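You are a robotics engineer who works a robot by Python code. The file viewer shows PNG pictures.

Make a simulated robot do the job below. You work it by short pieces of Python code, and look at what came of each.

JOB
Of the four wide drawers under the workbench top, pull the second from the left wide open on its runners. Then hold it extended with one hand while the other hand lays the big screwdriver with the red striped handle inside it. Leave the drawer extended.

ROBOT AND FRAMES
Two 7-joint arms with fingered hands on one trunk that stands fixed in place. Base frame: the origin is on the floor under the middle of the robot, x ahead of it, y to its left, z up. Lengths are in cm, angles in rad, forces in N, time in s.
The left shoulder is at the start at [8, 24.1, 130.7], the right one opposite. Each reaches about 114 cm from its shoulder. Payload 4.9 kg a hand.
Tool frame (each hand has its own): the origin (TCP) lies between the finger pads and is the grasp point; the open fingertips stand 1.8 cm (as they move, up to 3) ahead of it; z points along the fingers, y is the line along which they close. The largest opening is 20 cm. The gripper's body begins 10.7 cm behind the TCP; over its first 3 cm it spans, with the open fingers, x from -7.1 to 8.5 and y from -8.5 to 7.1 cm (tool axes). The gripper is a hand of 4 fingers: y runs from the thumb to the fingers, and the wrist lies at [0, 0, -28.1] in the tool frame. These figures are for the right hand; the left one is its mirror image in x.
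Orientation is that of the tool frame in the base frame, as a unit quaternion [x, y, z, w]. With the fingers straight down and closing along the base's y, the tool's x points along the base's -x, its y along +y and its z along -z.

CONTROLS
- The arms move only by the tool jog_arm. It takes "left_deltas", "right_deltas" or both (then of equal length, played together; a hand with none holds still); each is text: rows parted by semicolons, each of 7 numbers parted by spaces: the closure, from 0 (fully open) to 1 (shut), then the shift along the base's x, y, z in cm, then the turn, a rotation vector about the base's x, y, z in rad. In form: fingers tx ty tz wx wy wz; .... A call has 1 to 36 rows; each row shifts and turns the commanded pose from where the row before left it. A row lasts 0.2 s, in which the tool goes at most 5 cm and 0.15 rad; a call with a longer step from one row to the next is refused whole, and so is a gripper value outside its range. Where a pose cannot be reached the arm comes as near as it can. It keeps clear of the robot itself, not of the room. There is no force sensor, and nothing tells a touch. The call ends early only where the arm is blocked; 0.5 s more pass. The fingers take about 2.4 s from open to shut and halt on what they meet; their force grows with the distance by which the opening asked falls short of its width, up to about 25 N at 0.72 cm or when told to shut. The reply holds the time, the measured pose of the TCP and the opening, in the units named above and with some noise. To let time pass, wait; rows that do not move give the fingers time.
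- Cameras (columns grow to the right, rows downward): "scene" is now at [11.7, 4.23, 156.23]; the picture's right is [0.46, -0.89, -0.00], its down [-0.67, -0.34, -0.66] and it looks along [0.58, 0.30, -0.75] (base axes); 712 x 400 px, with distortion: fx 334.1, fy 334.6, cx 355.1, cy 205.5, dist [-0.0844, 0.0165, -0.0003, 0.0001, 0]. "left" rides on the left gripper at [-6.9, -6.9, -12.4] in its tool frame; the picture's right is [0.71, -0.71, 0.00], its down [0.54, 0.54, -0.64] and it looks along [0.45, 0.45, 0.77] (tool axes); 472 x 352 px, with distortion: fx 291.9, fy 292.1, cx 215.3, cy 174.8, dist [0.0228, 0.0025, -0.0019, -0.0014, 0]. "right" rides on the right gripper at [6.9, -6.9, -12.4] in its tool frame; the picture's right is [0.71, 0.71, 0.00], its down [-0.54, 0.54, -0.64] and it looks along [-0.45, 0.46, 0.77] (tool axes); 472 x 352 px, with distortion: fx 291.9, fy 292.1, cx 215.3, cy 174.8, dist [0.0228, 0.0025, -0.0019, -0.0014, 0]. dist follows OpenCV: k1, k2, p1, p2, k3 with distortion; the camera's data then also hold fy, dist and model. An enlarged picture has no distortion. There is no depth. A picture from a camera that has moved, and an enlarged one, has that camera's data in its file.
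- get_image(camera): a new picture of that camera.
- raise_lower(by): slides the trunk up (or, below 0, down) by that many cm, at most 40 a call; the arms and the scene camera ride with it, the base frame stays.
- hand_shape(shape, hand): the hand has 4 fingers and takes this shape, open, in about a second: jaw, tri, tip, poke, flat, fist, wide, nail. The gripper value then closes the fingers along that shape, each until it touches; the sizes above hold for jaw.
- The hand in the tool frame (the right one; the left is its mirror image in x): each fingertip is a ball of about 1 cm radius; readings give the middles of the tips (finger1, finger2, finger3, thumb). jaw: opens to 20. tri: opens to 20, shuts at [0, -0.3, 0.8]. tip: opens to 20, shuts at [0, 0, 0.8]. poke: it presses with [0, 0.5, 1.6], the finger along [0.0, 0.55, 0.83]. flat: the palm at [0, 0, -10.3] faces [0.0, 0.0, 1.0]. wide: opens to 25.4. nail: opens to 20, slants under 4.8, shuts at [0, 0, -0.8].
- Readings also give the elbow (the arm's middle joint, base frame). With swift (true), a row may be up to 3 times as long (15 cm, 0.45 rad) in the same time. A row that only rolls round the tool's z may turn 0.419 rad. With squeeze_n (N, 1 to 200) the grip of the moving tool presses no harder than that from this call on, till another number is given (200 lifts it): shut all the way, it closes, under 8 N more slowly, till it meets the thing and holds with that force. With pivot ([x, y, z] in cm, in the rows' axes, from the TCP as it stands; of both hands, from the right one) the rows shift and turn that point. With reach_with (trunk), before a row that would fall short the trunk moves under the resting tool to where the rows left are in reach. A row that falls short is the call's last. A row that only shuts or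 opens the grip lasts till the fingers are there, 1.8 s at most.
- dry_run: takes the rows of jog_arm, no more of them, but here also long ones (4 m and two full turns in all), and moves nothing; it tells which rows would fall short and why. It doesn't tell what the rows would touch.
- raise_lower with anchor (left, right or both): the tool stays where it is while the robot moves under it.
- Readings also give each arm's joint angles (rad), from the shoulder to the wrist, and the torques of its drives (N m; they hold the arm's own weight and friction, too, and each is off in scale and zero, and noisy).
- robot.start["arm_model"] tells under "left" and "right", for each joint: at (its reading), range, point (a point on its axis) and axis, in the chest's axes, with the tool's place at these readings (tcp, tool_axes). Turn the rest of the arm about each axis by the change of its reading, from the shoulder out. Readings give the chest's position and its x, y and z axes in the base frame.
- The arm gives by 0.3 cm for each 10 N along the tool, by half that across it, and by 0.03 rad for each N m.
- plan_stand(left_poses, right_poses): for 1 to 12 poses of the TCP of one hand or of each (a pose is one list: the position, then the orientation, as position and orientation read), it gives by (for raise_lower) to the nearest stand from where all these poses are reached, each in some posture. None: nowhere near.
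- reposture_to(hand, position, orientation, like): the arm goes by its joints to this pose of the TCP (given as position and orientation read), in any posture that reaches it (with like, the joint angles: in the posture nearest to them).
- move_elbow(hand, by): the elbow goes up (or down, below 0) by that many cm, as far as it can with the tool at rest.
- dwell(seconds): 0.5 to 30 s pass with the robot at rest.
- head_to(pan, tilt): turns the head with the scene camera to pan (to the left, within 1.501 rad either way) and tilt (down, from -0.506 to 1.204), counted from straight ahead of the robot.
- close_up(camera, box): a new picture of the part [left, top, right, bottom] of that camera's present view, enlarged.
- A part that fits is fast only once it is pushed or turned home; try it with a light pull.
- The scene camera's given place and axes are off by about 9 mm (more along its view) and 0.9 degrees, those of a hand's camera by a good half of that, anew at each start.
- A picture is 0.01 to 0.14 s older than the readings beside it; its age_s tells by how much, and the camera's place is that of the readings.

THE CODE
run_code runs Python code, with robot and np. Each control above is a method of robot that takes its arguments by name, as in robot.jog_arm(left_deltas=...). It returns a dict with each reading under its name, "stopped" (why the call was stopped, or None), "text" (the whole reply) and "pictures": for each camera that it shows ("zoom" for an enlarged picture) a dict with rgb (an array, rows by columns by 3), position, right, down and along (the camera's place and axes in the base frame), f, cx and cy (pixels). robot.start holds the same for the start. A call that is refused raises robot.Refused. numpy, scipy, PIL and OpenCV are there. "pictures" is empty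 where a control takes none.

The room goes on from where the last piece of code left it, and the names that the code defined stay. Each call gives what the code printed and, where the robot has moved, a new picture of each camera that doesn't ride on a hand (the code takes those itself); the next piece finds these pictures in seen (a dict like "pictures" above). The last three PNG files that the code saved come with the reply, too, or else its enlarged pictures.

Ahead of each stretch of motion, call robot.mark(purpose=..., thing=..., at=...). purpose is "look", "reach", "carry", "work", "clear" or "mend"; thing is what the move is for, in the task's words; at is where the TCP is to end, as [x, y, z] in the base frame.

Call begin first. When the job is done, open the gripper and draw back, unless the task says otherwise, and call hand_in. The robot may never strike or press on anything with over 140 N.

Request:
begin()

```text
The code runs in /workdir/runs/start0.
time: 0.0
left_position: [72.87, 36.28, 117.41]
left_orientation: [0.0, 1.0, 0.0, -0.001]
left_grip_width: 19.96
left_shape: jaw
left_fingertips: [[-11.0, -0.03, 0.83], [0.02, 11.0, 0.79], [10.99, -0.05, 0.75], [0.02, -10.96, 0.83]]
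left_joint angles: [0.953, 1.817, -1.496, 1.566, -1.328, 1.642, -0.939]
left_joint torques: [0.51, 32.05, 14.62, -2.04, -0.1, -0.36, -0.09]
left_elbow: [36.35, 57.3, 142.14]
right_position: [74.14, -17.65, 116.95]
right_orientation: [0.0, 1.0, -0.001, -0.001]
right_grip_width: 19.99
right_shape: jaw
right_fingertips: [[10.95, 0.02, 0.81], [0.02, 10.88, 0.82], [-10.88, 0.02, 0.85], [-0.01, -11.0, 0.82]]
right_joint angles: [0.576, 1.468, -1.119, 1.555, 1.445, -2.016, -0.646]
right_joint torques: [-1.97, 31.21, 11.76, 0.54, 0.24, 0.04, 0.12]
right_elbow: [47.52, -45.21, 127.87]
trunk travel left (down, up): [-32.5, 51.5]
chest position: [0.77, 0.21, 130.84]
chest axes: [[1.0, 0.0004, -0.0062], [-0.0004, 1.0, -0.0016], [0.0062, 0.0016, 1.0]]
head pan, tilt: [0.475, 0.846]
at 0 s; pictures: scene
```

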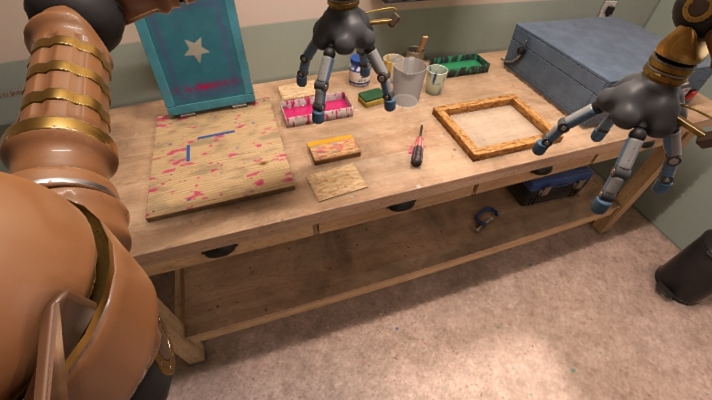

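```python
from PIL import Image
import json
print(robot.start.keys())
print(json.dumps(robot.start['arm_model'],default=str))
def save(p,name,scale=1):
    im=Image.fromarray(np.asarray(p['rgb']).astype(np.uint8))
    if scale!=1: im=im.resize((int(im.width*scale),int(im.height*scale)),Image.LANCZOS)
    im.save(name)
def info(p):
    return {k:(np.round(v,4).tolist() if k!='model' else v) for k,v in p.items() if k!='rgb'}
S0=robot.get_image(camera='scene')['pictures']['scene']
print(info(S0))
L0=robot.get_image(camera='left')['pictures']['left']; R0=robot.get_image(camera='right')['pictures']['right']
print(info(L0));print(info(R0))
save(S0,'s0.png',2);save(L0,'l0.png',2);save(R0,'r0.png',2)
```

```text
dict_keys(['stopped', 'text', 'time', 'left_position', 'left_orientation', 'left_grip_width', 'left_shape', 'left_fingertips', 'left_joint angles', 'left_joint torques', 'left_elbow', 'right_position', 'right_orientation', 'right_grip_width', 'right_shape', 'right_fingertips', 'right_joint angles', 'right_joint torques', 'right_elbow', 'trunk travel left (down, up)', 'chest position', 'chest axes', 'head pan, tilt', 'pictures', 'arm_model'])
{"left": {"at": [0.95243, 1.81724, -1.4954, 1.56486, -1.3282, 1.64201, -0.93986], "range": [[-1.8675, 1.8675], [-1.15192, 2.16421], [-2.56563, 2.56563], [0.03491, 2.56563], [-2.86234, 2.86234], [-2.00713, 2.00713], [-3.00197, 3.00197]], "point": [[7.12, 23.87, 11.12], [7.18, 23.89, 0.09], [14.71, 34.48, 3.42], [35.57, 56.75, 11.52], [48.51, 52.27, 13.59], [71.09, 35.75, 15.8], [71.17, 35.77, 8.8]], "axis": [[-0.0062, -0.0016, 1.0], [0.8148, -0.5797, 0.0042], [-0.5606, -0.7899, -0.2486], [0.2084, 0.156, -0.9655], [-0.8048, 0.5884, -0.0786], [0.5896, 0.8076, 0.009], [-0.0113, -0.0028, 0.9999]], "slides": [false, false, false, false, false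, false, false], "tcp": [71.41, 35.83, -12.27], "tool_axes": [[-0.9999, -0.0004, -0.0113], [-0.0004, 1.0, 0.0028], [0.0113, 0.0028, -0.9999]]}, "right": {"at": [0.57613, 1.46852, -1.11858, 1.55509, 1.44461, -2.01551, -0.6456], "range": [[-1.8675, 1.8675], [-1.15192, 2.16421], [-2.56563, 2.56563], [0.03491, 2.56563], [-2.86234, 2.86234], [-2.00713, 2.00713], [-3.00197, 3.00197]], "point": [[7.12, -24.32, 11.04], [7.18, -24.3, 0.01], [18.38, -31.57, -1.3], [46.69, -45.51, -2.55], [57.21, -38.28, 2.8], [72.31, -18.05, 15.08], [72.39, -18.04, 8.08]], "axis": [[0.0062, 0.0016, -1.0], [-0.5448, -0.8386, -0.0047], [0.8348, -0.5418, -0.0978], [-0.1666, -0.4179, 0.8931], [0.5377, 0.7207, 0.4376], [0.799, -0.6013, 0.0085], [0.0118, 0.0015, -0.9999]], "slides": [false, false, false, false, false, false, false], "tcp": [72.64, -18.01, -12.99], "tool_axes": [[-0.9999, -0.0004, -0.0118], [-0.0005, 1.0, 0.0015], [0.0118, 0.0015, -0.9999]]}}
{'position': [11.7, 4.23, 156.23], 'right': [0.4574, -0.8893, -0.0014], 'down': [-0.6698, -0.3434, -0.6584], 'along': [0.585, 0.3021, -0.7527], 'f': 334.1, 'cx': 355.1, 'cy': 205.5, 'fy': 334.6, 'dist': [-0.0844, 0.0165, -0.0003, 0.0001, 0.0], 'model': 'radial', 'age_s': 0.038}
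{'position': [79.8, 29.45, 129.73], 'right': [-0.7066, -0.7076, -0.0004], 'down': [-0.542, 0.5408, 0.6433], 'along': [-0.4549, 0.4548, -0.7657], 'f': 291.9, 'cx': 215.3, 'cy': 174.8, 'fy': 292.1, 'dist': [0.0228, 0.0025, -0.0019, -0.0014, 0.0], 'model': 'radial', 'age_s': 0.035}
{'position': [67.11, -24.56, 129.24], 'right': [-0.7076, 0.7066, -0.0015], 'down': [0.5416, 0.5437, 0.6411], 'along': [0.4538, 0.4528, -0.7674], 'f': 291.9, 'cx': 215.3, 'cy': 174.8, 'fy': 292.1, 'dist': [0.0228, 0.0025, -0.0019, -0.0014, 0.0], 'model': 'radial', 'age_s': 0.043}
at 0 s; pictures: s0.png, l0.png, r0.png
```

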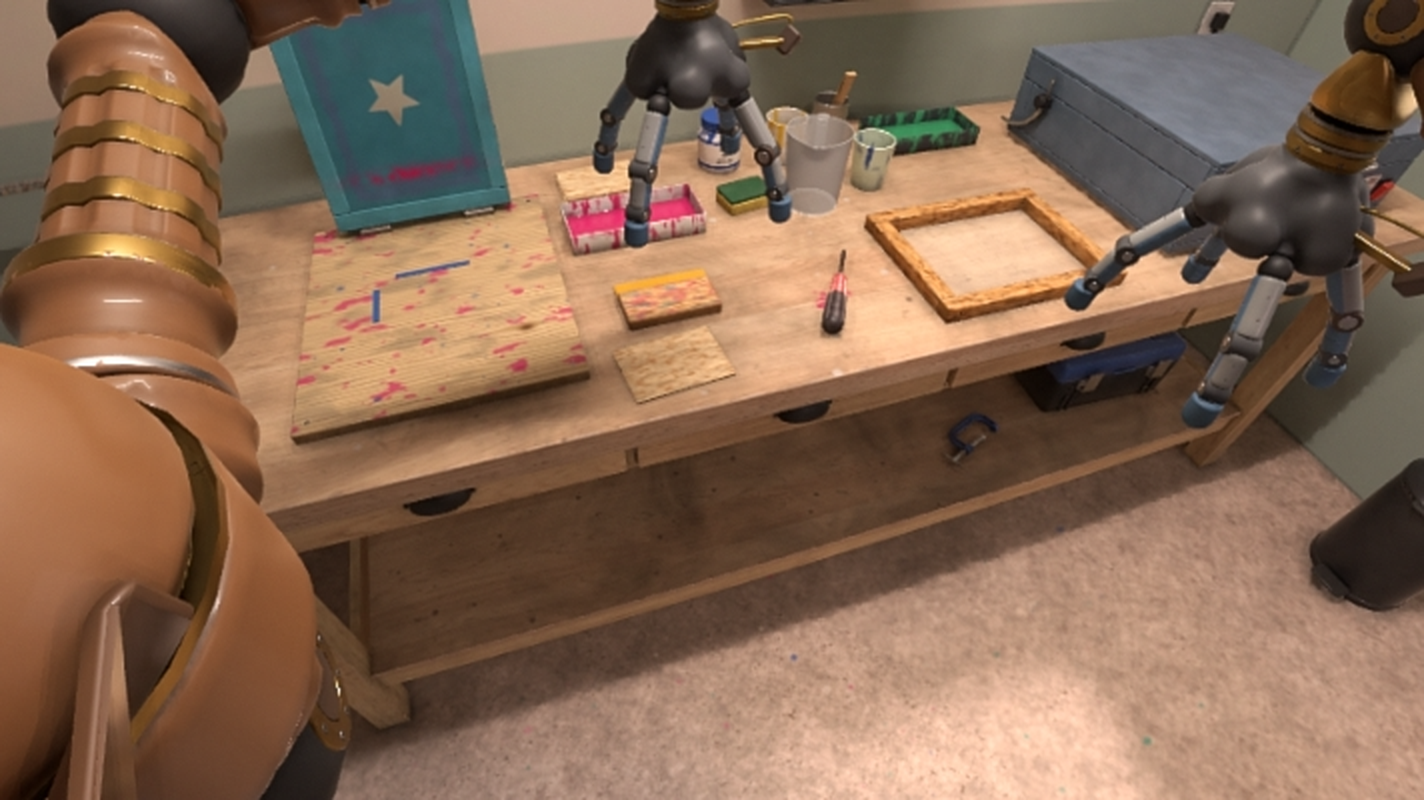

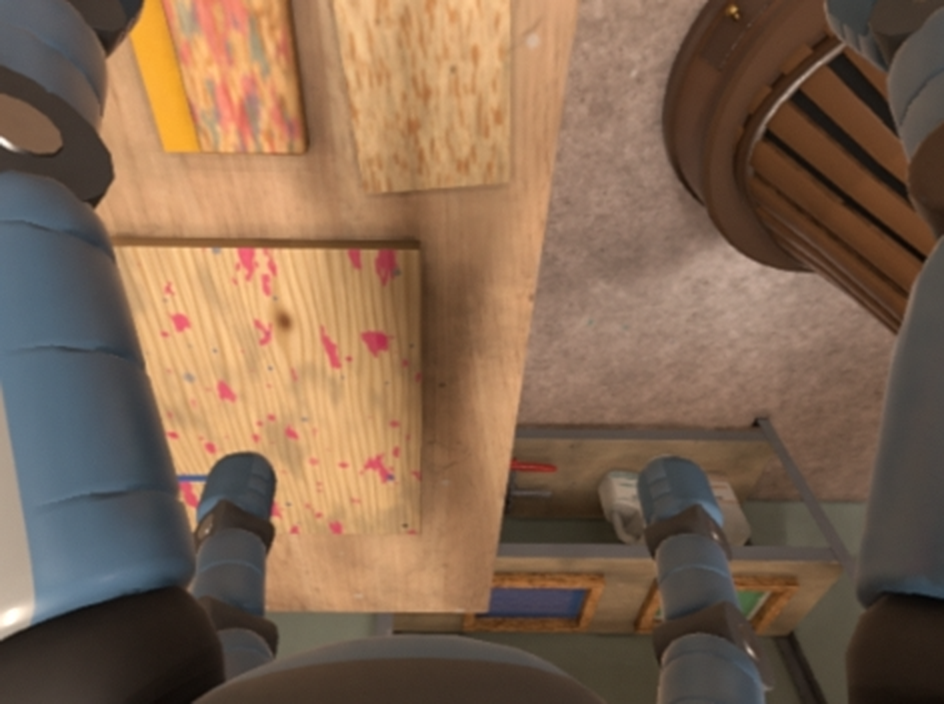

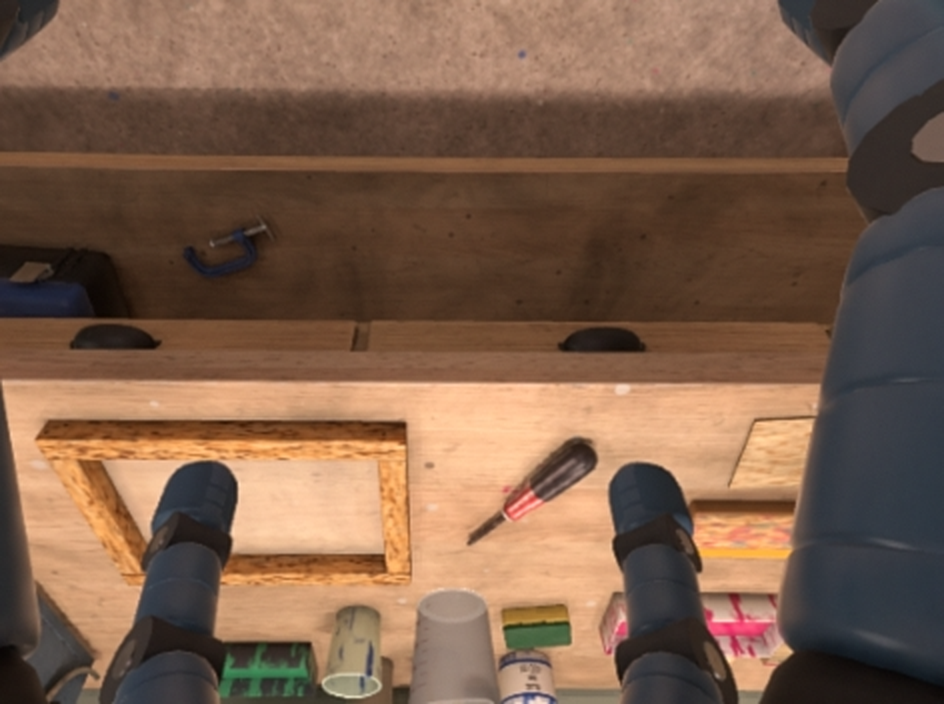

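```python
Z1=robot.close_up(camera='scene',box=[370,185,440,225])['pictures']['zoom']
Z2=robot.close_up(camera='right',box=[260,145,340,205])['pictures']['zoom']
Z3=robot.close_up(camera='scene',box=[185,228,255,268])['pictures']['zoom']
print(info(Z1),Z1['rgb'].shape);print(info(Z2),Z2['rgb'].shape);print(info(Z3))
save(Z1,'z1.png');save(Z2,'z2.png');save(Z3,'z3.png')
```

```text
{'position': [11.7, 4.23, 156.23], 'right': [0.4574, -0.8893, -0.0014], 'down': [-0.6698, -0.3434, -0.6584], 'along': [0.585, 0.3021, -0.7527], 'f': 3308.2, 'cx': -140.5, 'cy': 203.8, 'age_s': 0.038} (398, 712, 3)
{'position': [67.11, -24.56, 129.24], 'right': [-0.7076, 0.7066, -0.0015], 'down': [0.5416, 0.5437, 0.6411], 'along': [0.4538, 0.4528, -0.7674], 'f': 1708.8, 'cx': -259.0, 'cy': 173.8, 'age_s': 0.043} (351, 472, 3)
{'position': [11.7, 4.23, 156.23], 'right': [0.4574, -0.8893, -0.0014], 'down': [-0.6698, -0.3434, -0.6584], 'along': [0.585, 0.3021, -0.7527], 'f': 3212.3, 'cx': 1679.5, 'cy': -217.5, 'age_s': 0.038}
at 0 s; pictures: z1.png, z2.png, z3.png
```

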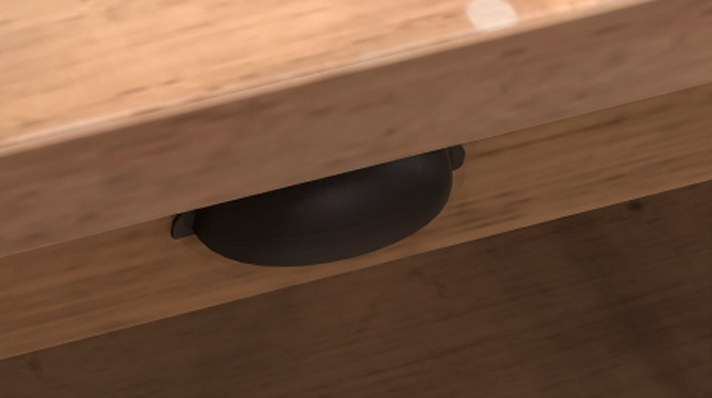

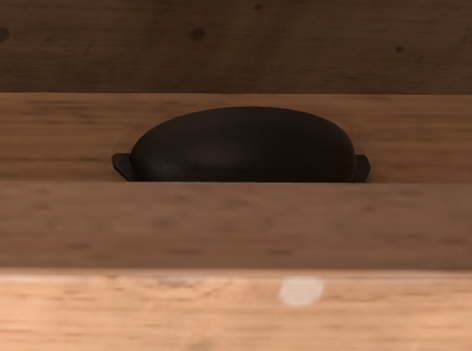

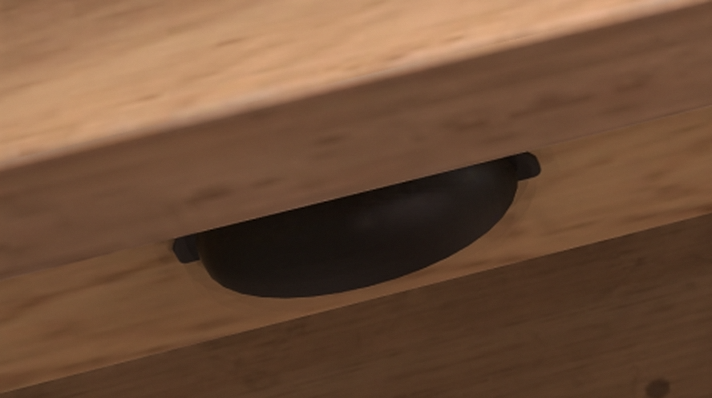

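```python
import cv2
from scipy.spatial.transform import Rotation as Rot
def ray(p,u,v):
    f=p['f'];fy=p.get('fy',f)
    if 'dist' in p and p['dist'] is not None:
        K=np.array([[f,0,p['cx']],[0,fy,p['cy']],[0,0,1.]])
        x,y=cv2.undistortPointsIter(np.array([[[u,v]]],float),K,np.array(p['dist'],float),None,None,(3,100,1e-9))[0,0]
    else: x,y=(u-p['cx'])/f,(v-p['cy'])/fy
    d=x*np.array(p['right'])+y*np.array(p['down'])+np.array(p['along'])
    return np.array(p['position'],float),d/np.linalg.norm(d)
def proj(p,X):
    X=np.atleast_2d(X)-np.array(p['position']);c=np.c_[X@np.array(p['right']),X@np.array(p['down']),X@np.array(p['along'])]
    f=p['f'];fy=p.get('fy',f)
    K=np.array([[f,0,p['cx']],[0,fy,p['cy']],[0,0,1.]])
    d=np.array(p['dist'],float) if 'dist' in p and p['dist'] is not None else np.zeros(5)
    return cv2.projectPoints(c,np.zeros(3),np.zeros(3),K,d)[0][:,0]
def tri(*rs):
    A=np.zeros((3,3));b=np.zeros(3)
    for o,d in rs:
        M=np.eye(3)-np.outer(d,d);A+=M;b+=M@o
    X=np.linalg.solve(A,b)
    return X,[float(np.linalg.norm(np.cross(X-o,d))) for o,d in rs]
def onz(r,z):
    o,d=r;return o+d*(z-o[2])/d[2]
np.set_printoptions(precision=2,suppress=True)
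print('spot',tri(ray(Z1,492,13),ray(Z2,302,291)))
print('cupL',tri(ray(Z1,172,236),ray(Z2,367,156)))
print('cupR',tri(ray(Z1,463,166),ray(Z2,113,155)))
Z4=robot.close_up(camera='scene',box=[370,118,470,174])['pictures']['zoom']
Z5=robot.close_up(camera='right',box=[220,205,315,276])['pictures']['zoom']
Z6=robot.close_up(camera='scene',box=[560,60,712,160])['pictures']['zoom']
save(Z4,'z1.png');save(Z5,'z2.png',1.5);save(Z6,'z3.png')
```

```text
spot (array([82.82, 19.47, 84.91]), [0.1562106997675767, 0.1562106997675875])
cupL (array([81.24, 28.25, 71.3 ]), [0.001999908803735582, 0.0019999088037140904])
cupR (array([89.26, 20.74, 70.76]), [0.03457660846199796, 0.03457660846199876])
at 0 s; pictures: z1.png, z2.png, z3.png
```

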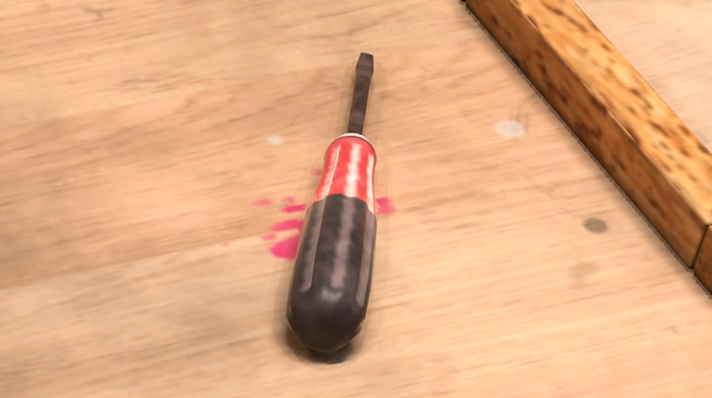

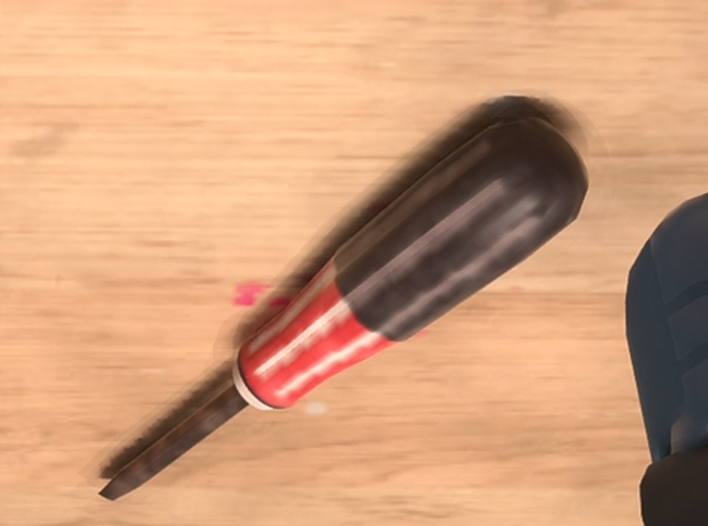

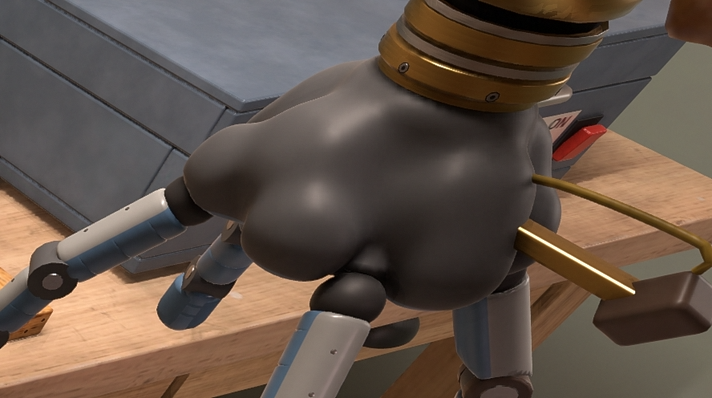

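```python
k=1.5
print('tip',tri(ray(Z4,366,54),ray(Z5,105/k,496/k)))
print('pink',tri(ray(Z4,386,206),ray(Z5,247/k,294/k)))
print('whitespot',tri(ray(Z4,275,140),ray(Z5,316/k,408/k)))
print('collar',tri(ray(Z4,353,140),ray(Z5,255/k,385/k)))
print('butt',tri(ray(Z4,324,325),ray(Z5,555/k,150/k)))
# coarse
print('card corner', tri(ray(S0,734/2,374/2),ray(R0,757/2,419/2)))
print('frame corner',tri(ray(S0,945/2,308/2),ray(R0,407/2,432/2)))
print('card corner L',tri(ray(S0,638/2,402/2),ray(L0,510/2,183/2)))
print('card corner L2',tri(ray(S0,613/2,356/2),ray(L0,368/2,193/2)))
print('board corner',tri(ray(S0,589/2,368/2),ray(L0,420/2,249/2)))
print('board corner2',tri(ray(S0,292/2,434/2),ray(L0,420/2,533/2)))
Z7=robot.close_up(camera='right',box=[140,140,230,207])['pictures']['zoom']
Z8=robot.close_up(camera='scene',box=[440,165,520,210])['pictures']['zoom']
Z9=robot.close_up(camera='left',box=[230,200,330,275])['pictures']['zoom']
save(Z7,'z1.png',1.5);save(Z8,'z2.png');save(Z9,'z3.png')
```

```text
tip (array([113.69,  29.33,  84.72]), [0.5048992840605564, 0.5048992840605482])
pink (array([102.65,  24.33,  84.29]), [0.39619043387755654, 0.39619043387754227])
whitespot (array([105.13,  31.06,  84.29]), [0.43096867134051337, 0.43096867134050143])
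collar (array([104.77,  27.01,  85.7 ]), [0.24380963226653257, 0.2438096322665352])
butt (array([90.06, 23.22, 86.61]), [0.1164779953296429, 0.11647799532963257])
card corner (array([74.91, 32.91, 85.45]), [0.10881663820331555, 0.10881663820331833])
frame corner (array([103.83,   8.32,  85.37]), [0.43621654385388325, 0.43621654385388864])
card corner L (array([61.78, 39.81, 87.9 ]), [1.3354414703981219, 1.3354414703981297])
card corner L2 (array([68.63, 48.54, 86.7 ]), [1.2965752295447022, 1.296575229544691])
board corner (array([63.04, 48.45, 89.04]), [1.5053423245607205, 1.5053423245607283])
board corner2 (array([34.41, 77.54, 88.86]), [1.257792871143785, 1.2577928711437625])
at 0 s; pictures: z1.png, z2.png, z3.png
```

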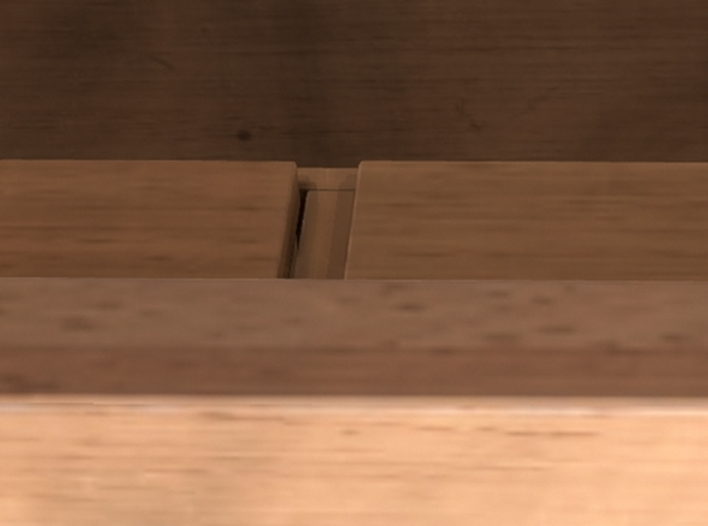

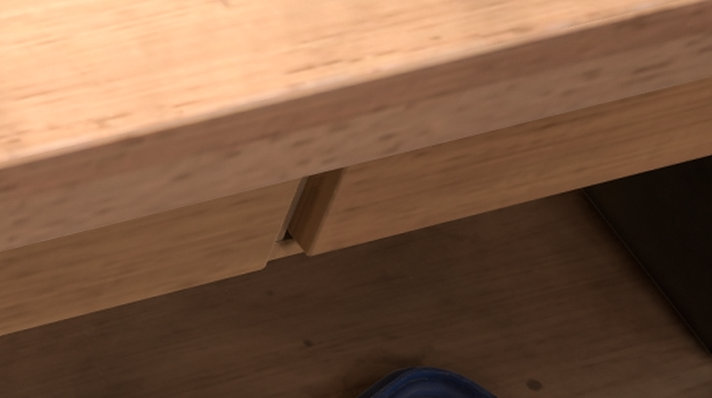

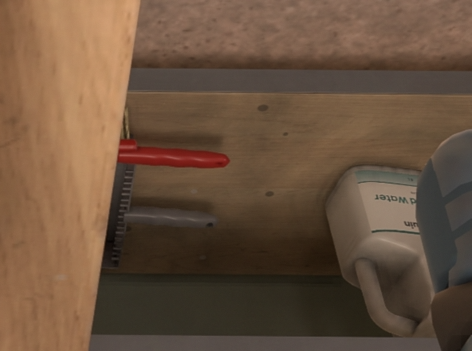

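```python
print('drawer2 right-bottom',tri(ray(Z8,266,268),ray(Z7,360/1.5,161/1.5)))
print('drawer3 left-bottom',tri(ray(Z8,311,256),ray(Z7,295/1.5,161/1.5)))
Za=robot.close_up(camera='scene',box=[270,0,430,130])['pictures']['zoom']
Zb=robot.close_up(camera='scene',box=[520,60,712,225])['pictures']['zoom']
Zc=robot.close_up(camera='scene',box=[280,205,360,250])['pictures']['zoom']
save(Za,'z1.png',2);save(Zb,'z2.png',2);save(Zc,'z3.png')
print(Za['rgb'].shape,Zb['rgb'].shape)
st=robot.start
def tips(r,h):
    R=Rot.from_quat(r[h+'_orientation']).as_matrix();return np.array(r[h+'_position'])+np.array(r[h+'_fingertips'])@R.T
print(proj(Za,tips(st,'left'))*2);print(proj(Zb,tips(st,'right'))*2)
print(proj(L0,tips(st,'left'))*2);print(proj(R0,tips(st,'right'))*2)
```

```text
drawer2 right-bottom (array([107.94,   4.53,  63.94]), [0.06162243566819781, 0.06162243566818274])
drawer3 left-bottom (array([109.65,   2.94,  63.85]), [0.07096924431115627, 0.07096924431115224])
(398, 712, 3) (398, 712, 3)
[[851.82 446.96]
 [489.98 502.9 ]
 [589.43 711.46]
 [992.57 639.54]]
[[ 801.39  684.86]
 [ 513.7   432.84]
 [ 794.62  367.2 ]
 [1119.69  594.14]]
[[ 24.07 -21.5 ]
 [218.58 486.43]
 [647.47 486.97]
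 [841.73 -15.37]]
[[831.99  -3.98]
 [639.95 488.11]
 [217.54 487.5 ]
 [ 17.26  -9.12]]
at 0 s; pictures: z1.png, z2.png, z3.png
```

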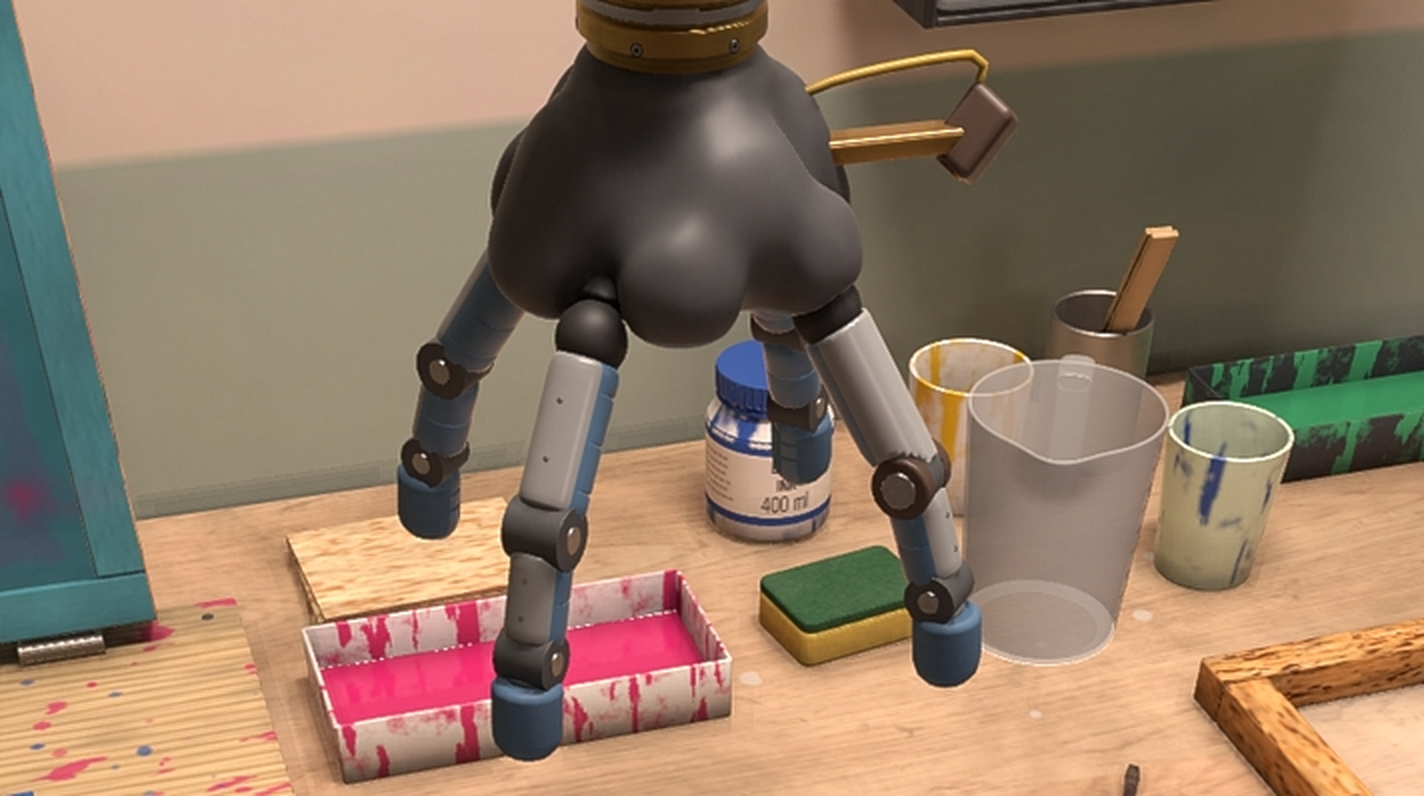

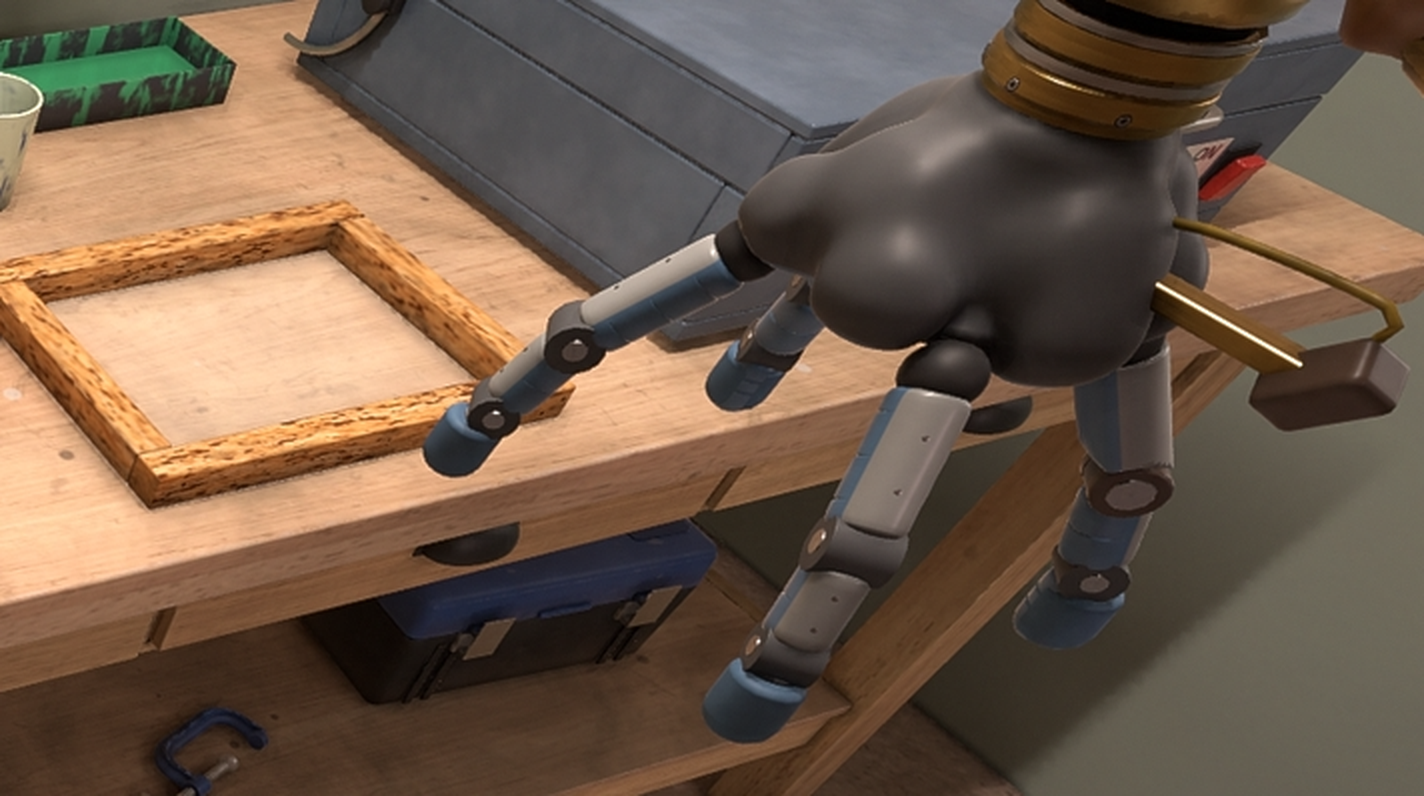

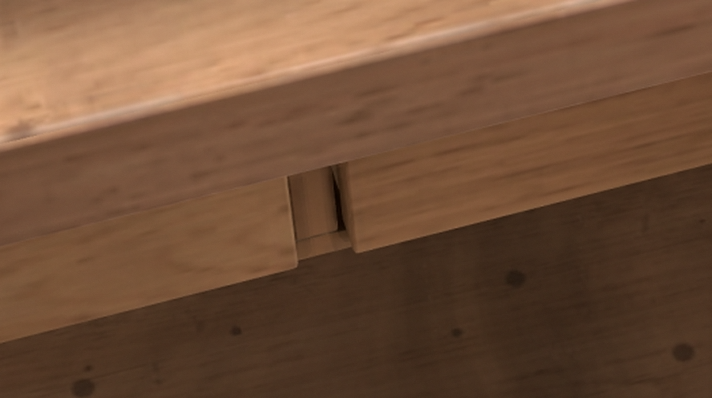

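```python
from scipy.optimize import least_squares
def corr(p,x):
    q=dict(p);B=np.array([p['right'],p['down'],p['along']],float).T
    U,_,Vt=np.linalg.svd(B);B=U@Vt
    B2=B@Rot.from_rotvec(x[3:6]).as_matrix()
    q['position']=np.array(p['position'])+B@x[:3];q['right'],q['down'],q['along']=B2.T
    return q
obs=[] # (cam, pic, name, u, v)
fixed={}
tl=tips(st,'left');tr=tips(st,'right')
for i,(u,v) in enumerate([(800,453),(428,510),(527,727),(946,655)]): obs.append(('scene',Za,'tl%d'%i,u/2,v/2));fixed['tl%d'%i]=tl[i]
for i,(u,v) in enumerate([(752,702),(457,444),(738,379),(1066,610)]): obs.append(('scene',Zb,'tr%d'%i,u/2,v/2));fixed['tr%d'%i]=tr[i]
def add(n,*a):
    for cam,p,u,v in a: obs.append((cam,p,n,u,v))
add('T_spot',('scene',Z1,492,13),('right',Z2,302,291),('left',L0,533/2,41/2))
add('cupL',('scene',Z1,172,236),('right',Z2,367,156))
add('cupR',('scene',Z1,463,166),('right',Z2,113,155))
add('tip',('scene',Z4,366,54),('right',Z5,105/k,496/k))
add('T_pink',('scene',Z4,386,206),('right',Z5,247/k,294/k))
add('T_ws',('scene',Z4,275,140),('right',Z5,316/k,408/k))
add('d2rb',('scene',Z8,266,268),('right',Z7,360/1.5,161/1.5))
add('d3lb',('scene',Z8,311,256),('right',Z7,295/1.5,161/1.5))
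add('card1',('scene',S0,734/2,374/2),('right',R0,757/2,419/2))
add('card2',('scene',S0,638/2,402/2),('left',L0,510/2,183/2))
add('card3',('scene',S0,613/2,356/2),('left',L0,368/2,193/2))
add('b1',('scene',S0,589/2,368/2),('left',L0,420/2,249/2))
add('b2',('scene',S0,292/2,434/2),('left',L0,420/2,533/2))
add('T_knot',('scene',Z4,595,225),('right',R0,429/2,465/2))
Zd=robot.close_up(camera='left',box=[70,205,170,290])['pictures']['zoom']
Ze=robot.close_up(camera='right',box=[60,210,160,290])['pictures']['zoom']
Zf=robot.close_up(camera='right',box=[280,210,380,290])['pictures']['zoom']
Zg=robot.close_up(camera='left',box=[290,205,390,290])['pictures']['zoom']
from PIL import ImageDraw
def draw(p,pts,name=None,scale=1,r=4):
    im=Image.fromarray(np.asarray(p['rgb']).astype(np.uint8))
    if scale!=1: im=im.resize((int(im.width*scale),int(im.height*scale)),Image.LANCZOS)
    d=ImageDraw.Draw(im)
    for (u,v) in (proj(p,np.array(pts))+.5)*scale-.5: d.ellipse([u-r,v-r,u+r,v+r],outline=(0,255,0))
    if name: im.save(name)
    return im
ims=[draw(Zd,tl),draw(Zg,tl),draw(Ze,tr),draw(Zf,tr)]
W=Image.new('RGB',(944,704))
for i,im in enumerate(ims): W.paste(im,(472*(i%2),352*(i//2)));print(im.size)
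W.save('z1.png')
```

```text
(472, 351)
(472, 351)
(472, 351)
(472, 351)
at 0 s; pictures: z1.png
```

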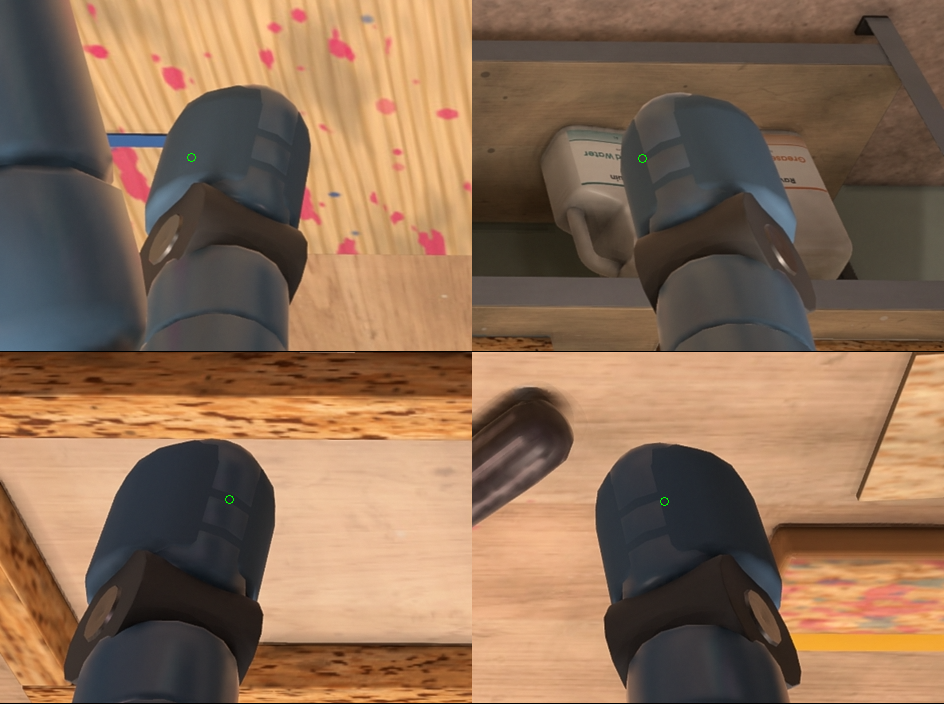

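```python
obs=[o for o in obs if not (o[0]!='scene' and o[2][:2] in('tl','tr'))]
obs+= [('left',Zd,'tl1',238,150),('left',Zg,'tl2',226,156),('right',Ze,'tr2',200,154),('right',Zf,'tr1',198,157)]
cams=['scene','left','right']
def BA(obs,fixed,verbose=True):
    names=sorted({o[2] for o in obs if o[2] not in fixed})
    X0=[tri(*[ray(o[1],o[3],o[4]) for o in obs if o[2]==n])[0] for n in names]
    def res(x):
        c={k:x[6*i:6*i+6] for i,k in enumerate(cams)}
        P={n:x[19+3*i:22+3*i] for i,n in enumerate(names)};P.update(fixed)
        r=[]
        for cam,p,n,u,v in obs:
            q=corr(p,c[cam]);e=(proj(q,P[n])[0]-[u,v])/p['f']
            s=0.0012 if p['f']>700 else 0.003
            if n in fixed: s=0.003 if cam=='scene' else 0.006
            r+=list(e/s)
        for k_ in cams:
            sp,sr=(0.55,0.009) if k_=='scene' else (0.35,0.006)
            r+=list(c[k_][:3]/np.array([sp,sp,sp*1.5]))+list(c[k_][3:]/sr)
        for n in names:
            if n.startswith('T_'): r.append((P[n][2]-x[18])/0.05)
        return np.array(r)
    s=least_squares(res,np.r_[np.zeros(18),85,np.ravel(X0)],loss='soft_l1')
    x=s.x;C={k:x[6*i:6*i+6] for i,k in enumerate(cams)};P={n:x[19+3*i:22+3*i] for i,n in enumerate(names)}
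    cov=np.linalg.inv(s.jac.T@s.jac);sd=np.sqrt(np.diag(cov))
    if verbose:
        for k_ in cams: print(k_,C[k_][:3],np.degrees(C[k_][3:]))
        print('table z',x[18],sd[18],'cost',s.cost)
        for i,n in enumerate(names): print(n,P[n],sd[19+3*i:22+3*i])
        print(np.round(res(x)[:2*len(obs)].reshape(-1,2).T,1))
    return C,P,x[18]
C,P,ZT=BA(obs,fixed)
```

```text
scene [ 0.8  -0.54  0.7 ] [0.03 1.07 0.  ]
left [ -0.16  -2.88 -16.84] [ 1.1  -0.31 -0.  ]
right [0.13 0.09 0.72] [ 0.1   0.16 -0.  ]
table z 87.44433936240387 0.445307705302115 cost 254.3975542999924
T_knot [103.36  11.97  87.44] [0.51 0.28 0.45]
T_pink [100.17  21.16  87.45] [0.47 0.32 0.45]
T_spot [81.93 17.14 87.44] [0.32 0.31 0.45]
T_ws [102.51  27.47  87.45] [0.5  0.35 0.45]
b1 [69.16 42.44 87.78] [1.47 0.87 1.19]
b2 [36.54 75.8  89.94] [0.49 1.11 1.05]
card1 [74.56 29.93 87.71] [0.36 0.41 0.49]
card2 [67.91 31.4  87.45] [1.46 1.45 0.91]
card3 [76.01 43.14 83.95] [1.88 0.81 1.55]
cupL [80.3  25.1  74.81] [0.39 0.3  0.54]
cupR [87.59 17.74 74.79] [0.41 0.29 0.55]
d2rb [103.73   2.03  70.11] [0.65 0.31 0.78]
d3lb [105.14   0.53  70.22] [0.68 0.3  0.81]
tip [110.23  25.63  88.1 ] [0.61 0.4  0.51]
[[ -0.5   0.5   0.3  -1.6  -0.3   2.5   1.6  -0.8  -2.5   0.3   0.9   0.1
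   -0.   -0.    0.    0.    0.   -0.6  -0.3  -0.1  -0.    0.   -0.    0.1
   -0.    0.   -0.   32.8  -0.4  23.2  -0.4  25.   -0.4   0.   -0.    0.2
    0.4  21.6 -33.2   0.1  -0.2]
 [  0.3  -0.2  -0.9  -0.7  -0.4   0.5   0.5  -0.1  -0.3   0.1 -69.7   0.3
    0.2  -0.1  -0.1  -0.   -0.   -0.3  -0.5  -0.2  -0.2   0.2   0.1   0.3
    0.2   0.2   0.1   0.5   0.6   0.7   0.6   0.7   0.7   0.    0.   -0.1
    0.1  -0.3  -0.9   0.2  -0.1]]
at 0 s; pictures: none, as the robot has not moved
```

```python
obs=[o for o in obs if not (o[0]=='left' and o[2]=='T_spot')]
C,P,ZT=BA(obs,fixed)
```

```text
scene [ 0.5  -0.38  0.76] [0.19 1.28 0.03]
left [-0.77  0.07  0.11] [-0.12 -0.26  0.02]
right [0.14 0.03 0.72] [-0.05  0.09 -0.08]
table z 87.72089209861979 0.3516382967634345 cost 12.283948561809876
T_knot [103.3   11.86  87.72] [0.45 0.24 0.35]
T_pink [100.13  21.01  87.72] [0.41 0.25 0.35]
T_spot [81.93 16.84 87.73] [0.29 0.2  0.35]
T_ws [102.47  27.31  87.72] [0.44 0.29 0.36]
b1 [64.5  47.31 90.02] [0.24 0.29 0.44]
b2 [36.77 75.87 89.68] [0.35 0.6  0.51]
card1 [74.64 29.91 87.76] [0.35 0.39 0.47]
card2 [63.15 39.14 88.66] [0.22 0.23 0.41]
card3 [69.88 47.45 87.92] [0.24 0.31 0.5 ]
cupL [80.42 25.05 74.92] [0.36 0.27 0.49]
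cupR [87.69 17.69 74.95] [0.39 0.25 0.49]
d2rb [103.73   1.95  70.43] [0.59 0.27 0.67]
d3lb [105.12   0.44  70.55] [0.62 0.27 0.69]
tip [110.19  25.49  88.36] [0.55 0.35 0.44]
[[-0.5  0.5  0.4 -1.5 -0.2  2.5  1.2 -1.2 -0.3 -0.1  0.1 -0.  -0.   0.
  -0.  -0.  -0.2 -0.1  0.2  0.1  0.  -0.   0.  -0.   0.  -0.  -0.6  0.1
  -0.7  0.2  0.7 -0.2  0.3 -0.2  0.3  0.5  0.1 -0.5  0.2 -0.1]
 [ 0.7  0.1 -0.8 -0.5 -0.5  0.6  0.7 -0.2 -0.3 -0.3  0.4  0.2 -0.1 -0.1
   0.2  0.1 -0.2 -0.3 -0.1  0.1  0.   0.   0.1  0.   0.3  0.2 -0.2 -0.2
  -0.3 -0.3  0.4  0.3  0.4  0.3 -0.1  0.2  0.3 -0.3  0.1  0. ]]
at 0 s; pictures: none, as the robot has not moved
```

```python
cS=lambda p:corr(p,C['scene']);cR=lambda p:corr(p,C['right']);cL=lambda p:corr(p,C['left'])
# bench top front edge
E=[onz(ray(cS(S0),u/2,v/2),ZT) for u,v in [(270,513),(640,422)]]
E=[onz(ray(cS(Z3),*uv),ZT) for uv in [(0,168),(700,2)]]+[onz(ray(cS(Zc),*uv),ZT) for uv in [(0,148),(620,2)]]+[onz(ray(cS(Z1),*uv),ZT) for uv in [(0,153),(650,1)]]+[onz(ray(cS(Z8),*uv),ZT) for uv in [(0,167),(700,3)]]
E=np.array(E);m=E.mean(0);ea=np.linalg.svd(E-m)[2][0];ea*=np.sign(ea[0]);en=np.cross([0,0,1],ea)
print(ea,en,np.degrees(np.arctan2(en[1],en[0])),E@en)
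E2=np.array([onz(ray(cR(R0),u/2,v/2),ZT) for u,v in [(5,381),(815,384)]]+[onz(ray(cL(L0),u/2,v/2),ZT) for u,v in [(577,3),(487,610)]])
print(E2,E2@en)
B=np.array([ea,en,[0,0,1]]) # base->bench
for n in ['cupL','cupR','d2rb','d3lb','T_spot','tip']: print(n,B@P[n])
def onn(r,nv):
    o,d=r;return o+d*(nv-o@en)/(d@en)
ne=(E@en).mean()
print('edge bottom',B@onn(ray(cS(Z1),350,168),ne),B@onn(ray(cR(Z2),240,181),ne))
nf=75.6
for nf in (75.0,75.5):
  print('face bottom',B@onn(ray(cS(Z1),350,272),nf),B@onn(ray(cR(Z2),240,93),nf),B@onn(ray(cS(Zc),356,252),nf),B@onn(ray(cS(Z8),266,268),nf))
  print('ears',[B@onn(ray(cS(Z1),*uv),nf) for uv in [(172,236),(175,218),(463,166),(462,147)]])
for z in (74,74.5,75):
  print('rim',z,[B@onz(ray(cR(Z2),*uv),z) for uv in [(132,155),(170,120),(245,106),(320,120),(355,155)]])
print('butt',tri(ray(cS(Z4),324,325),ray(cR(Z5),555/k,150/k)),'collar',tri(ray(cS(Z4),353,140),ray(cR(Z5),255/k,385/k)))
```

```text
[ 0.7  -0.71  0.  ] [ 0.71  0.7  -0.  ] 44.70526451012947 [69.09 69.07 69.15 69.1  69.19 69.09 69.17 69.06]
[[122.91 -25.37  87.72]
 [ 68.57  29.12  87.72]
 [ 68.79  28.88  87.72]
 [ 13.33  85.53  87.72]] [69.51 69.22 69.21 69.64]
cupL [38.77 74.77 74.92]
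cupR [49.11 74.76 74.95]
d2rb [71.59 75.1  70.43]
d3lb [73.64 75.03 70.55]
T_spot [45.66 70.08 87.73]
tip [59.4  96.25 88.36]
edge bottom [41.36 69.11 83.41] [46.91 69.11 83.26]
face bottom [45.77 75.   70.43] [42.89 75.   70.41] [16.46 75.   70.5 ] [71.48 75.   70.57]
ears [array([38.87, 75.  , 74.71]), array([38.89, 75.  , 75.59]), array([49.28, 75.  , 74.62]), array([49.08, 75.  , 75.62])]
face bottom [46.08 75.5  69.75] [42.64 75.5  69.75] [16.54 75.5  69.82] [72.   75.5  69.89]
ears [array([39.13, 75.5 , 74.07]), array([39.15, 75.5 , 74.96]), array([49.63, 75.5 , 73.97]), array([49.42, 75.5 , 74.99])]
rim 74 [array([48.06, 75.53, 74.  ]), array([46.8 , 73.68, 74.  ]), array([43.89, 72.94, 74.  ]), array([40.7 , 73.63, 74.  ]), array([38.84, 75.45, 74.  ])]
rim 74.5 [array([48.21, 75.13, 74.5 ]), array([46.96, 73.29, 74.5 ]), array([44.08, 72.56, 74.5 ]), array([40.92, 73.24, 74.5 ]), array([39.07, 75.04, 74.5 ])]
rim 75 [array([48.36, 74.72, 75.  ]), array([47.12, 72.9 , 75.  ]), array([44.27, 72.17, 75.  ]), array([41.14, 72.85, 75.  ]), array([39.31, 74.64, 75.  ])]
butt (array([88.63, 20.25, 89.5 ]), [0.13097261107219244, 0.1309726110721735]) collar (array([102.1 ,  23.51,  89.06]), [0.17076000903191513, 0.1707600090319085])
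at 0 s; pictures: none, as the robot has not moved
```

```python
up=np.array([0,0,1.]);ea[2]=0;en[2]=0
def W_(a,n,z): return a*ea+n*en+z*up
def Rcup(th):
    th=np.radians(th);z=np.cos(th)*en+np.sin(th)*up;y=-np.sin(th)*en+np.cos(th)*up
    return Rot.from_matrix(np.c_[np.cross(y,z),y,z])
Rdown=Rot.from_quat([0,1,0,0])
def Rgr(yaw,tilt,tdir):
    ax=np.array([np.sin(np.radians(tdir)),-np.cos(np.radians(tdir)),0])
    return Rot.from_rotvec(ax*np.radians(tilt))*Rot.from_rotvec([0,0,np.radians(yaw)])*Rdown
pose=lambda p,R:[*map(float,p),*map(float,R.as_quat())]
for th in (35,45,55):
    try: print(th,robot.plan_stand(right_poses=[pose(W_(44,73,75),Rcup(th)),pose(W_(44,70,70),Rcup(th)),pose(W_(44,35,75),Rcup(th))])['text'])
    except Exception as e: print(e)
for tilt in (0,5,10,15):
    print(tilt,robot.plan_stand(left_poses=[pose([94.5,21.7,90.2],Rgr(14,tilt,14))])['text'])
AM=st['arm_model'];CH0=np.array(st['chest position']);CA0=np.array(st['chest axes']).T
def fk(h,q,chest=CH0,CA=CA0):
    m=AM[h];R=np.eye(3);t=np.zeros(3);pts=[]
    for i in range(7):
        ax=np.array(m['axis'][i]);ax/=np.linalg.norm(ax);p=np.array(m['point'][i])
        pts.append(R@p+t)
        Ri=Rot.from_rotvec(ax*(q[i]-m['at'][i])).as_matrix()
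        t=R@(p-Ri@p)+t;R=R@Ri
    T=R@np.array(m['tcp'])+t;Rt=R@np.array(m['tool_axes']).T
    return chest+CA@T,Rot.from_matrix(CA@Rt),np.array([chest+CA@p for p in pts])
print(fk('right',st['right_joint angles'])[0],fk('right',st['right_joint angles'])[2])
for nme,uv in dict(jug=(812/2,205/2),sponge=(745/2,212/2),mug=(868/2,186/2),frameFL=(945/2,322/2),frameBL=(866/2,228/2),squeegeeR=(720/2,310/2),tray=(705/2,232/2)).items():
    X=onz(ray(cS(S0),*uv),ZT);print(nme,X,B@X)
```

```text
35 by: -30.0
45 by: None
55 by: None
0 by: None
5 by: None
10 by: -10.0
15 by: -10.0
[ 73.31 -17.79 117.38] [[  7.97 -24.09 141.87]
 [  7.96 -24.09 130.84]
 [ 19.15 -31.35 129.47]
 [ 47.46 -45.28 128.05]
 [ 58.02 -38.03 133.31]
 [ 73.19 -17.78 145.46]
 [ 73.22 -17.78 138.46]]
jug [122.36  35.78  87.72] [ 60.65 112.13  87.72]
sponge [114.09  46.02  87.72] [ 47.55 113.46  87.72]
mug [134.42  28.37  87.72] [ 74.39 115.5   87.72]
frameFL [100.45   5.26  87.72] [66.93 75.09 87.72]
frameBL [119.78  24.28  87.72] [ 67.   102.22  87.72]
squeegeeR [86.55 37.89 87.72] [33.95 88.17 87.72]
tray [104.74  49.66  87.72] [ 38.38 109.38  87.72]
at 0 s; pictures: scene
```

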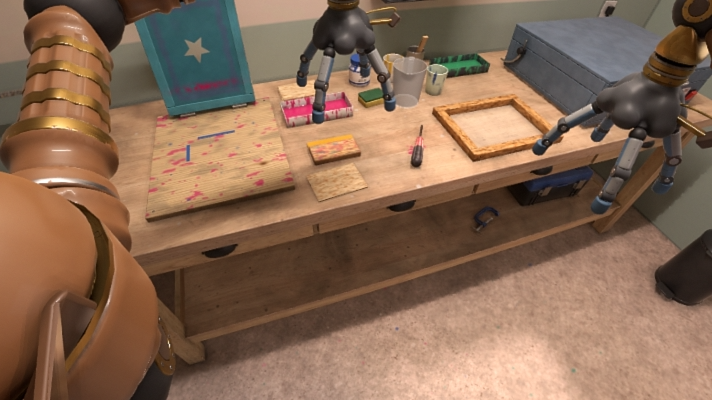

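```python
for th in (30,35,40,45,50):
    print(th,[robot.plan_stand(right_poses=[pose(W_(*p),Rcup(th))])['text'] for p in [(44,73,75),(44,70,70),(44,55,75),(44,35,75),(44,28,75)]])
def ik(h,p,R,q0,dz=0,w=0.02):
    rg=np.array(AM[h]['range']);ch=CH0+[0,0,dz]
    def f(q):
        T,Rt,_=fk(h,q,ch);return np.r_[T-p,(Rt*R.inv()).as_rotvec()*30,w*(q-q0)]
    s=least_squares(f,np.clip(q0,rg[:,0]+.021,rg[:,1]-.021),bounds=(rg[:,0]+.02,rg[:,1]-.02))
    return s.x,np.linalg.norm(f(s.x)[:6])
from scipy.spatial.transform import Slerp
q=np.array(st['right_joint angles']);p0=np.array(st['right_position'])+[0,0,-30]
way=[(p0,Rdown),(W_(50,55,70),Rcup(20)),(W_(44,70,70),Rcup(45)),(W_(44,73,75),Rcup(45)),(W_(44,33,75),Rcup(45))]
for (pa,Ra),(pb,Rb) in zip(way,way[1:]):
    sl=Slerp([0,1],Rot.concatenate([Ra,Rb]))
    for t in np.linspace(0,1,7)[1:]:
        q,e=ik('right',pa+(pb-pa)*t,sl(t),q,-30,w=0.1)
        pts=fk('right',q,CH0+[0,0,-30])[2]
        print(B@(pa+(pb-pa)*t),q,round(e,2),'elbow',pts[3])
```

```text
30 ['by: -30.0', 'by: -30.0', 'by: -20.0', 'by: -10.0', 'by: -10.0']
35 ['by: -30.0', 'by: -30.0', 'by: -30.0', 'by: -10.0', 'by: -10.0']
40 ['by: -30.0', 'by: -30.0', 'by: -30.0', 'by: -20.0', 'by: -10.0']
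45 ['by: -30.0', 'by: None', 'by: -30.0', 'by: -20.0', 'by: -20.0']
50 ['by: None', 'by: None', 'by: -30.0', 'by: -20.0', 'by: -20.0']
[62.25 42.73 84.12] [ 0.65  1.29 -1.04  1.7   1.39 -1.8  -0.56] 0.0 elbow [ 44.67 -47.73  90.32]
[59.8  45.19 81.3 ] [ 0.74  1.06 -1.    1.85  1.3  -1.56 -0.52] 0.0 elbow [ 39.99 -48.43  80.86]
[57.35 47.64 78.47] [ 0.81  0.79 -1.01  1.96  1.18 -1.31 -0.55] 0.0 elbow [ 33.45 -45.63  70.78]
[54.9  50.09 75.65] [ 0.86  0.49 -1.02  1.99  1.13 -1.03 -0.7 ] 0.0 elbow [ 25.56 -38.97  62.29]
[52.45 52.55 72.83] [ 0.85  0.22 -1.02  1.9   1.31 -0.74 -1.05] 0.0 elbow [ 18.51 -30.82  57.71]
[50. 55. 70.] [ 0.66  0.1  -0.91  1.7   2.02 -0.52 -1.8 ] 0.0 elbow [ 15.53 -25.81  56.6 ]
[49.  57.5 70. ] [ 0.48  0.15 -0.82  1.6   2.34 -0.51 -2.1 ] 0.0 elbow [ 17.94 -25.92  57.09]
[48. 60. 70.] [ 0.3   0.21 -0.71  1.49  2.61 -0.55 -2.37] 0.0 elbow [ 20.53 -25.16  57.74]
[47.  62.5 70. ] [ 0.14  0.27 -0.61  1.36  2.83 -0.64 -2.58] 0.0 elbow [ 23.32 -23.79  58.63]
[46. 65. 70.] [-0.16  0.32 -0.3   1.21  2.84 -0.76 -2.64] 0.0 elbow [ 25.36 -20.04  59.63]
[45.  67.5 70. ] [-0.36  0.4  -0.09  1.03  2.84 -0.91 -2.7 ] 0.0 elbow [ 27.86 -16.24  61.35]
[44. 70. 70.] [-0.47  0.52  0.05  0.8   2.84 -1.08 -2.76] 0.0 elbow [ 31.23 -12.52  64.21]
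[44.   70.5  70.83] [-0.47  0.53  0.05  0.81  2.84 -1.06 -2.76] 0.0 elbow [ 31.42 -12.35  64.38]
[44.   71.   71.67] [-0.47  0.54  0.04  0.82  2.84 -1.04 -2.75] 0.0 elbow [ 31.62 -12.18  64.57]
[44.  71.5 72.5] [-0.47  0.55  0.04  0.83  2.84 -1.03 -2.75] 0.0 elbow [ 31.84 -12.01  64.77]
[44.   72.   73.33] [-0.48  0.55  0.04  0.84  2.84 -1.01 -2.75] 0.0 elbow [ 32.08 -11.82  64.99]
[44.   72.5  74.17] [-0.48  0.56  0.04  0.84  2.84 -1.   -2.75] 0.0 elbow [ 32.32 -11.63  65.22]
[44. 73. 75.] [-0.48  0.57  0.04  0.85  2.84 -0.98 -2.75] 0.0 elbow [ 32.58 -11.43  65.47]
[44.   66.33 75.  ] [-0.45  0.38  0.03  1.15  2.8  -0.88 -2.67] 0.0 elbow [ 26.49 -15.37  60.87]
[44.   59.67 75.  ] [-0.41  0.22  0.03  1.37  2.76 -0.84 -2.59] 0.0 elbow [ 20.84 -18.66  58.16]
[44. 53. 75.] [-0.37  0.08  0.04  1.55  2.7  -0.82 -2.51] 0.0 elbow [ 15.3  -21.41  56.61]
[44.   46.33 75.  ] [-0.35 -0.05  0.08  1.7   2.66 -0.83 -2.43] 0.0 elbow [  9.81 -23.76  55.97]
[44.   39.67 75.  ] [-0.33 -0.18  0.13  1.82  2.64 -0.87 -2.36] 0.0 elbow [  4.44 -25.85  56.1 ]
[44. 33. 75.] [-0.31 -0.3   0.18  1.92  2.64 -0.92 -2.3 ] 0.0 elbow [ -0.76 -27.71  56.93]
at 0 s; pictures: scene
```

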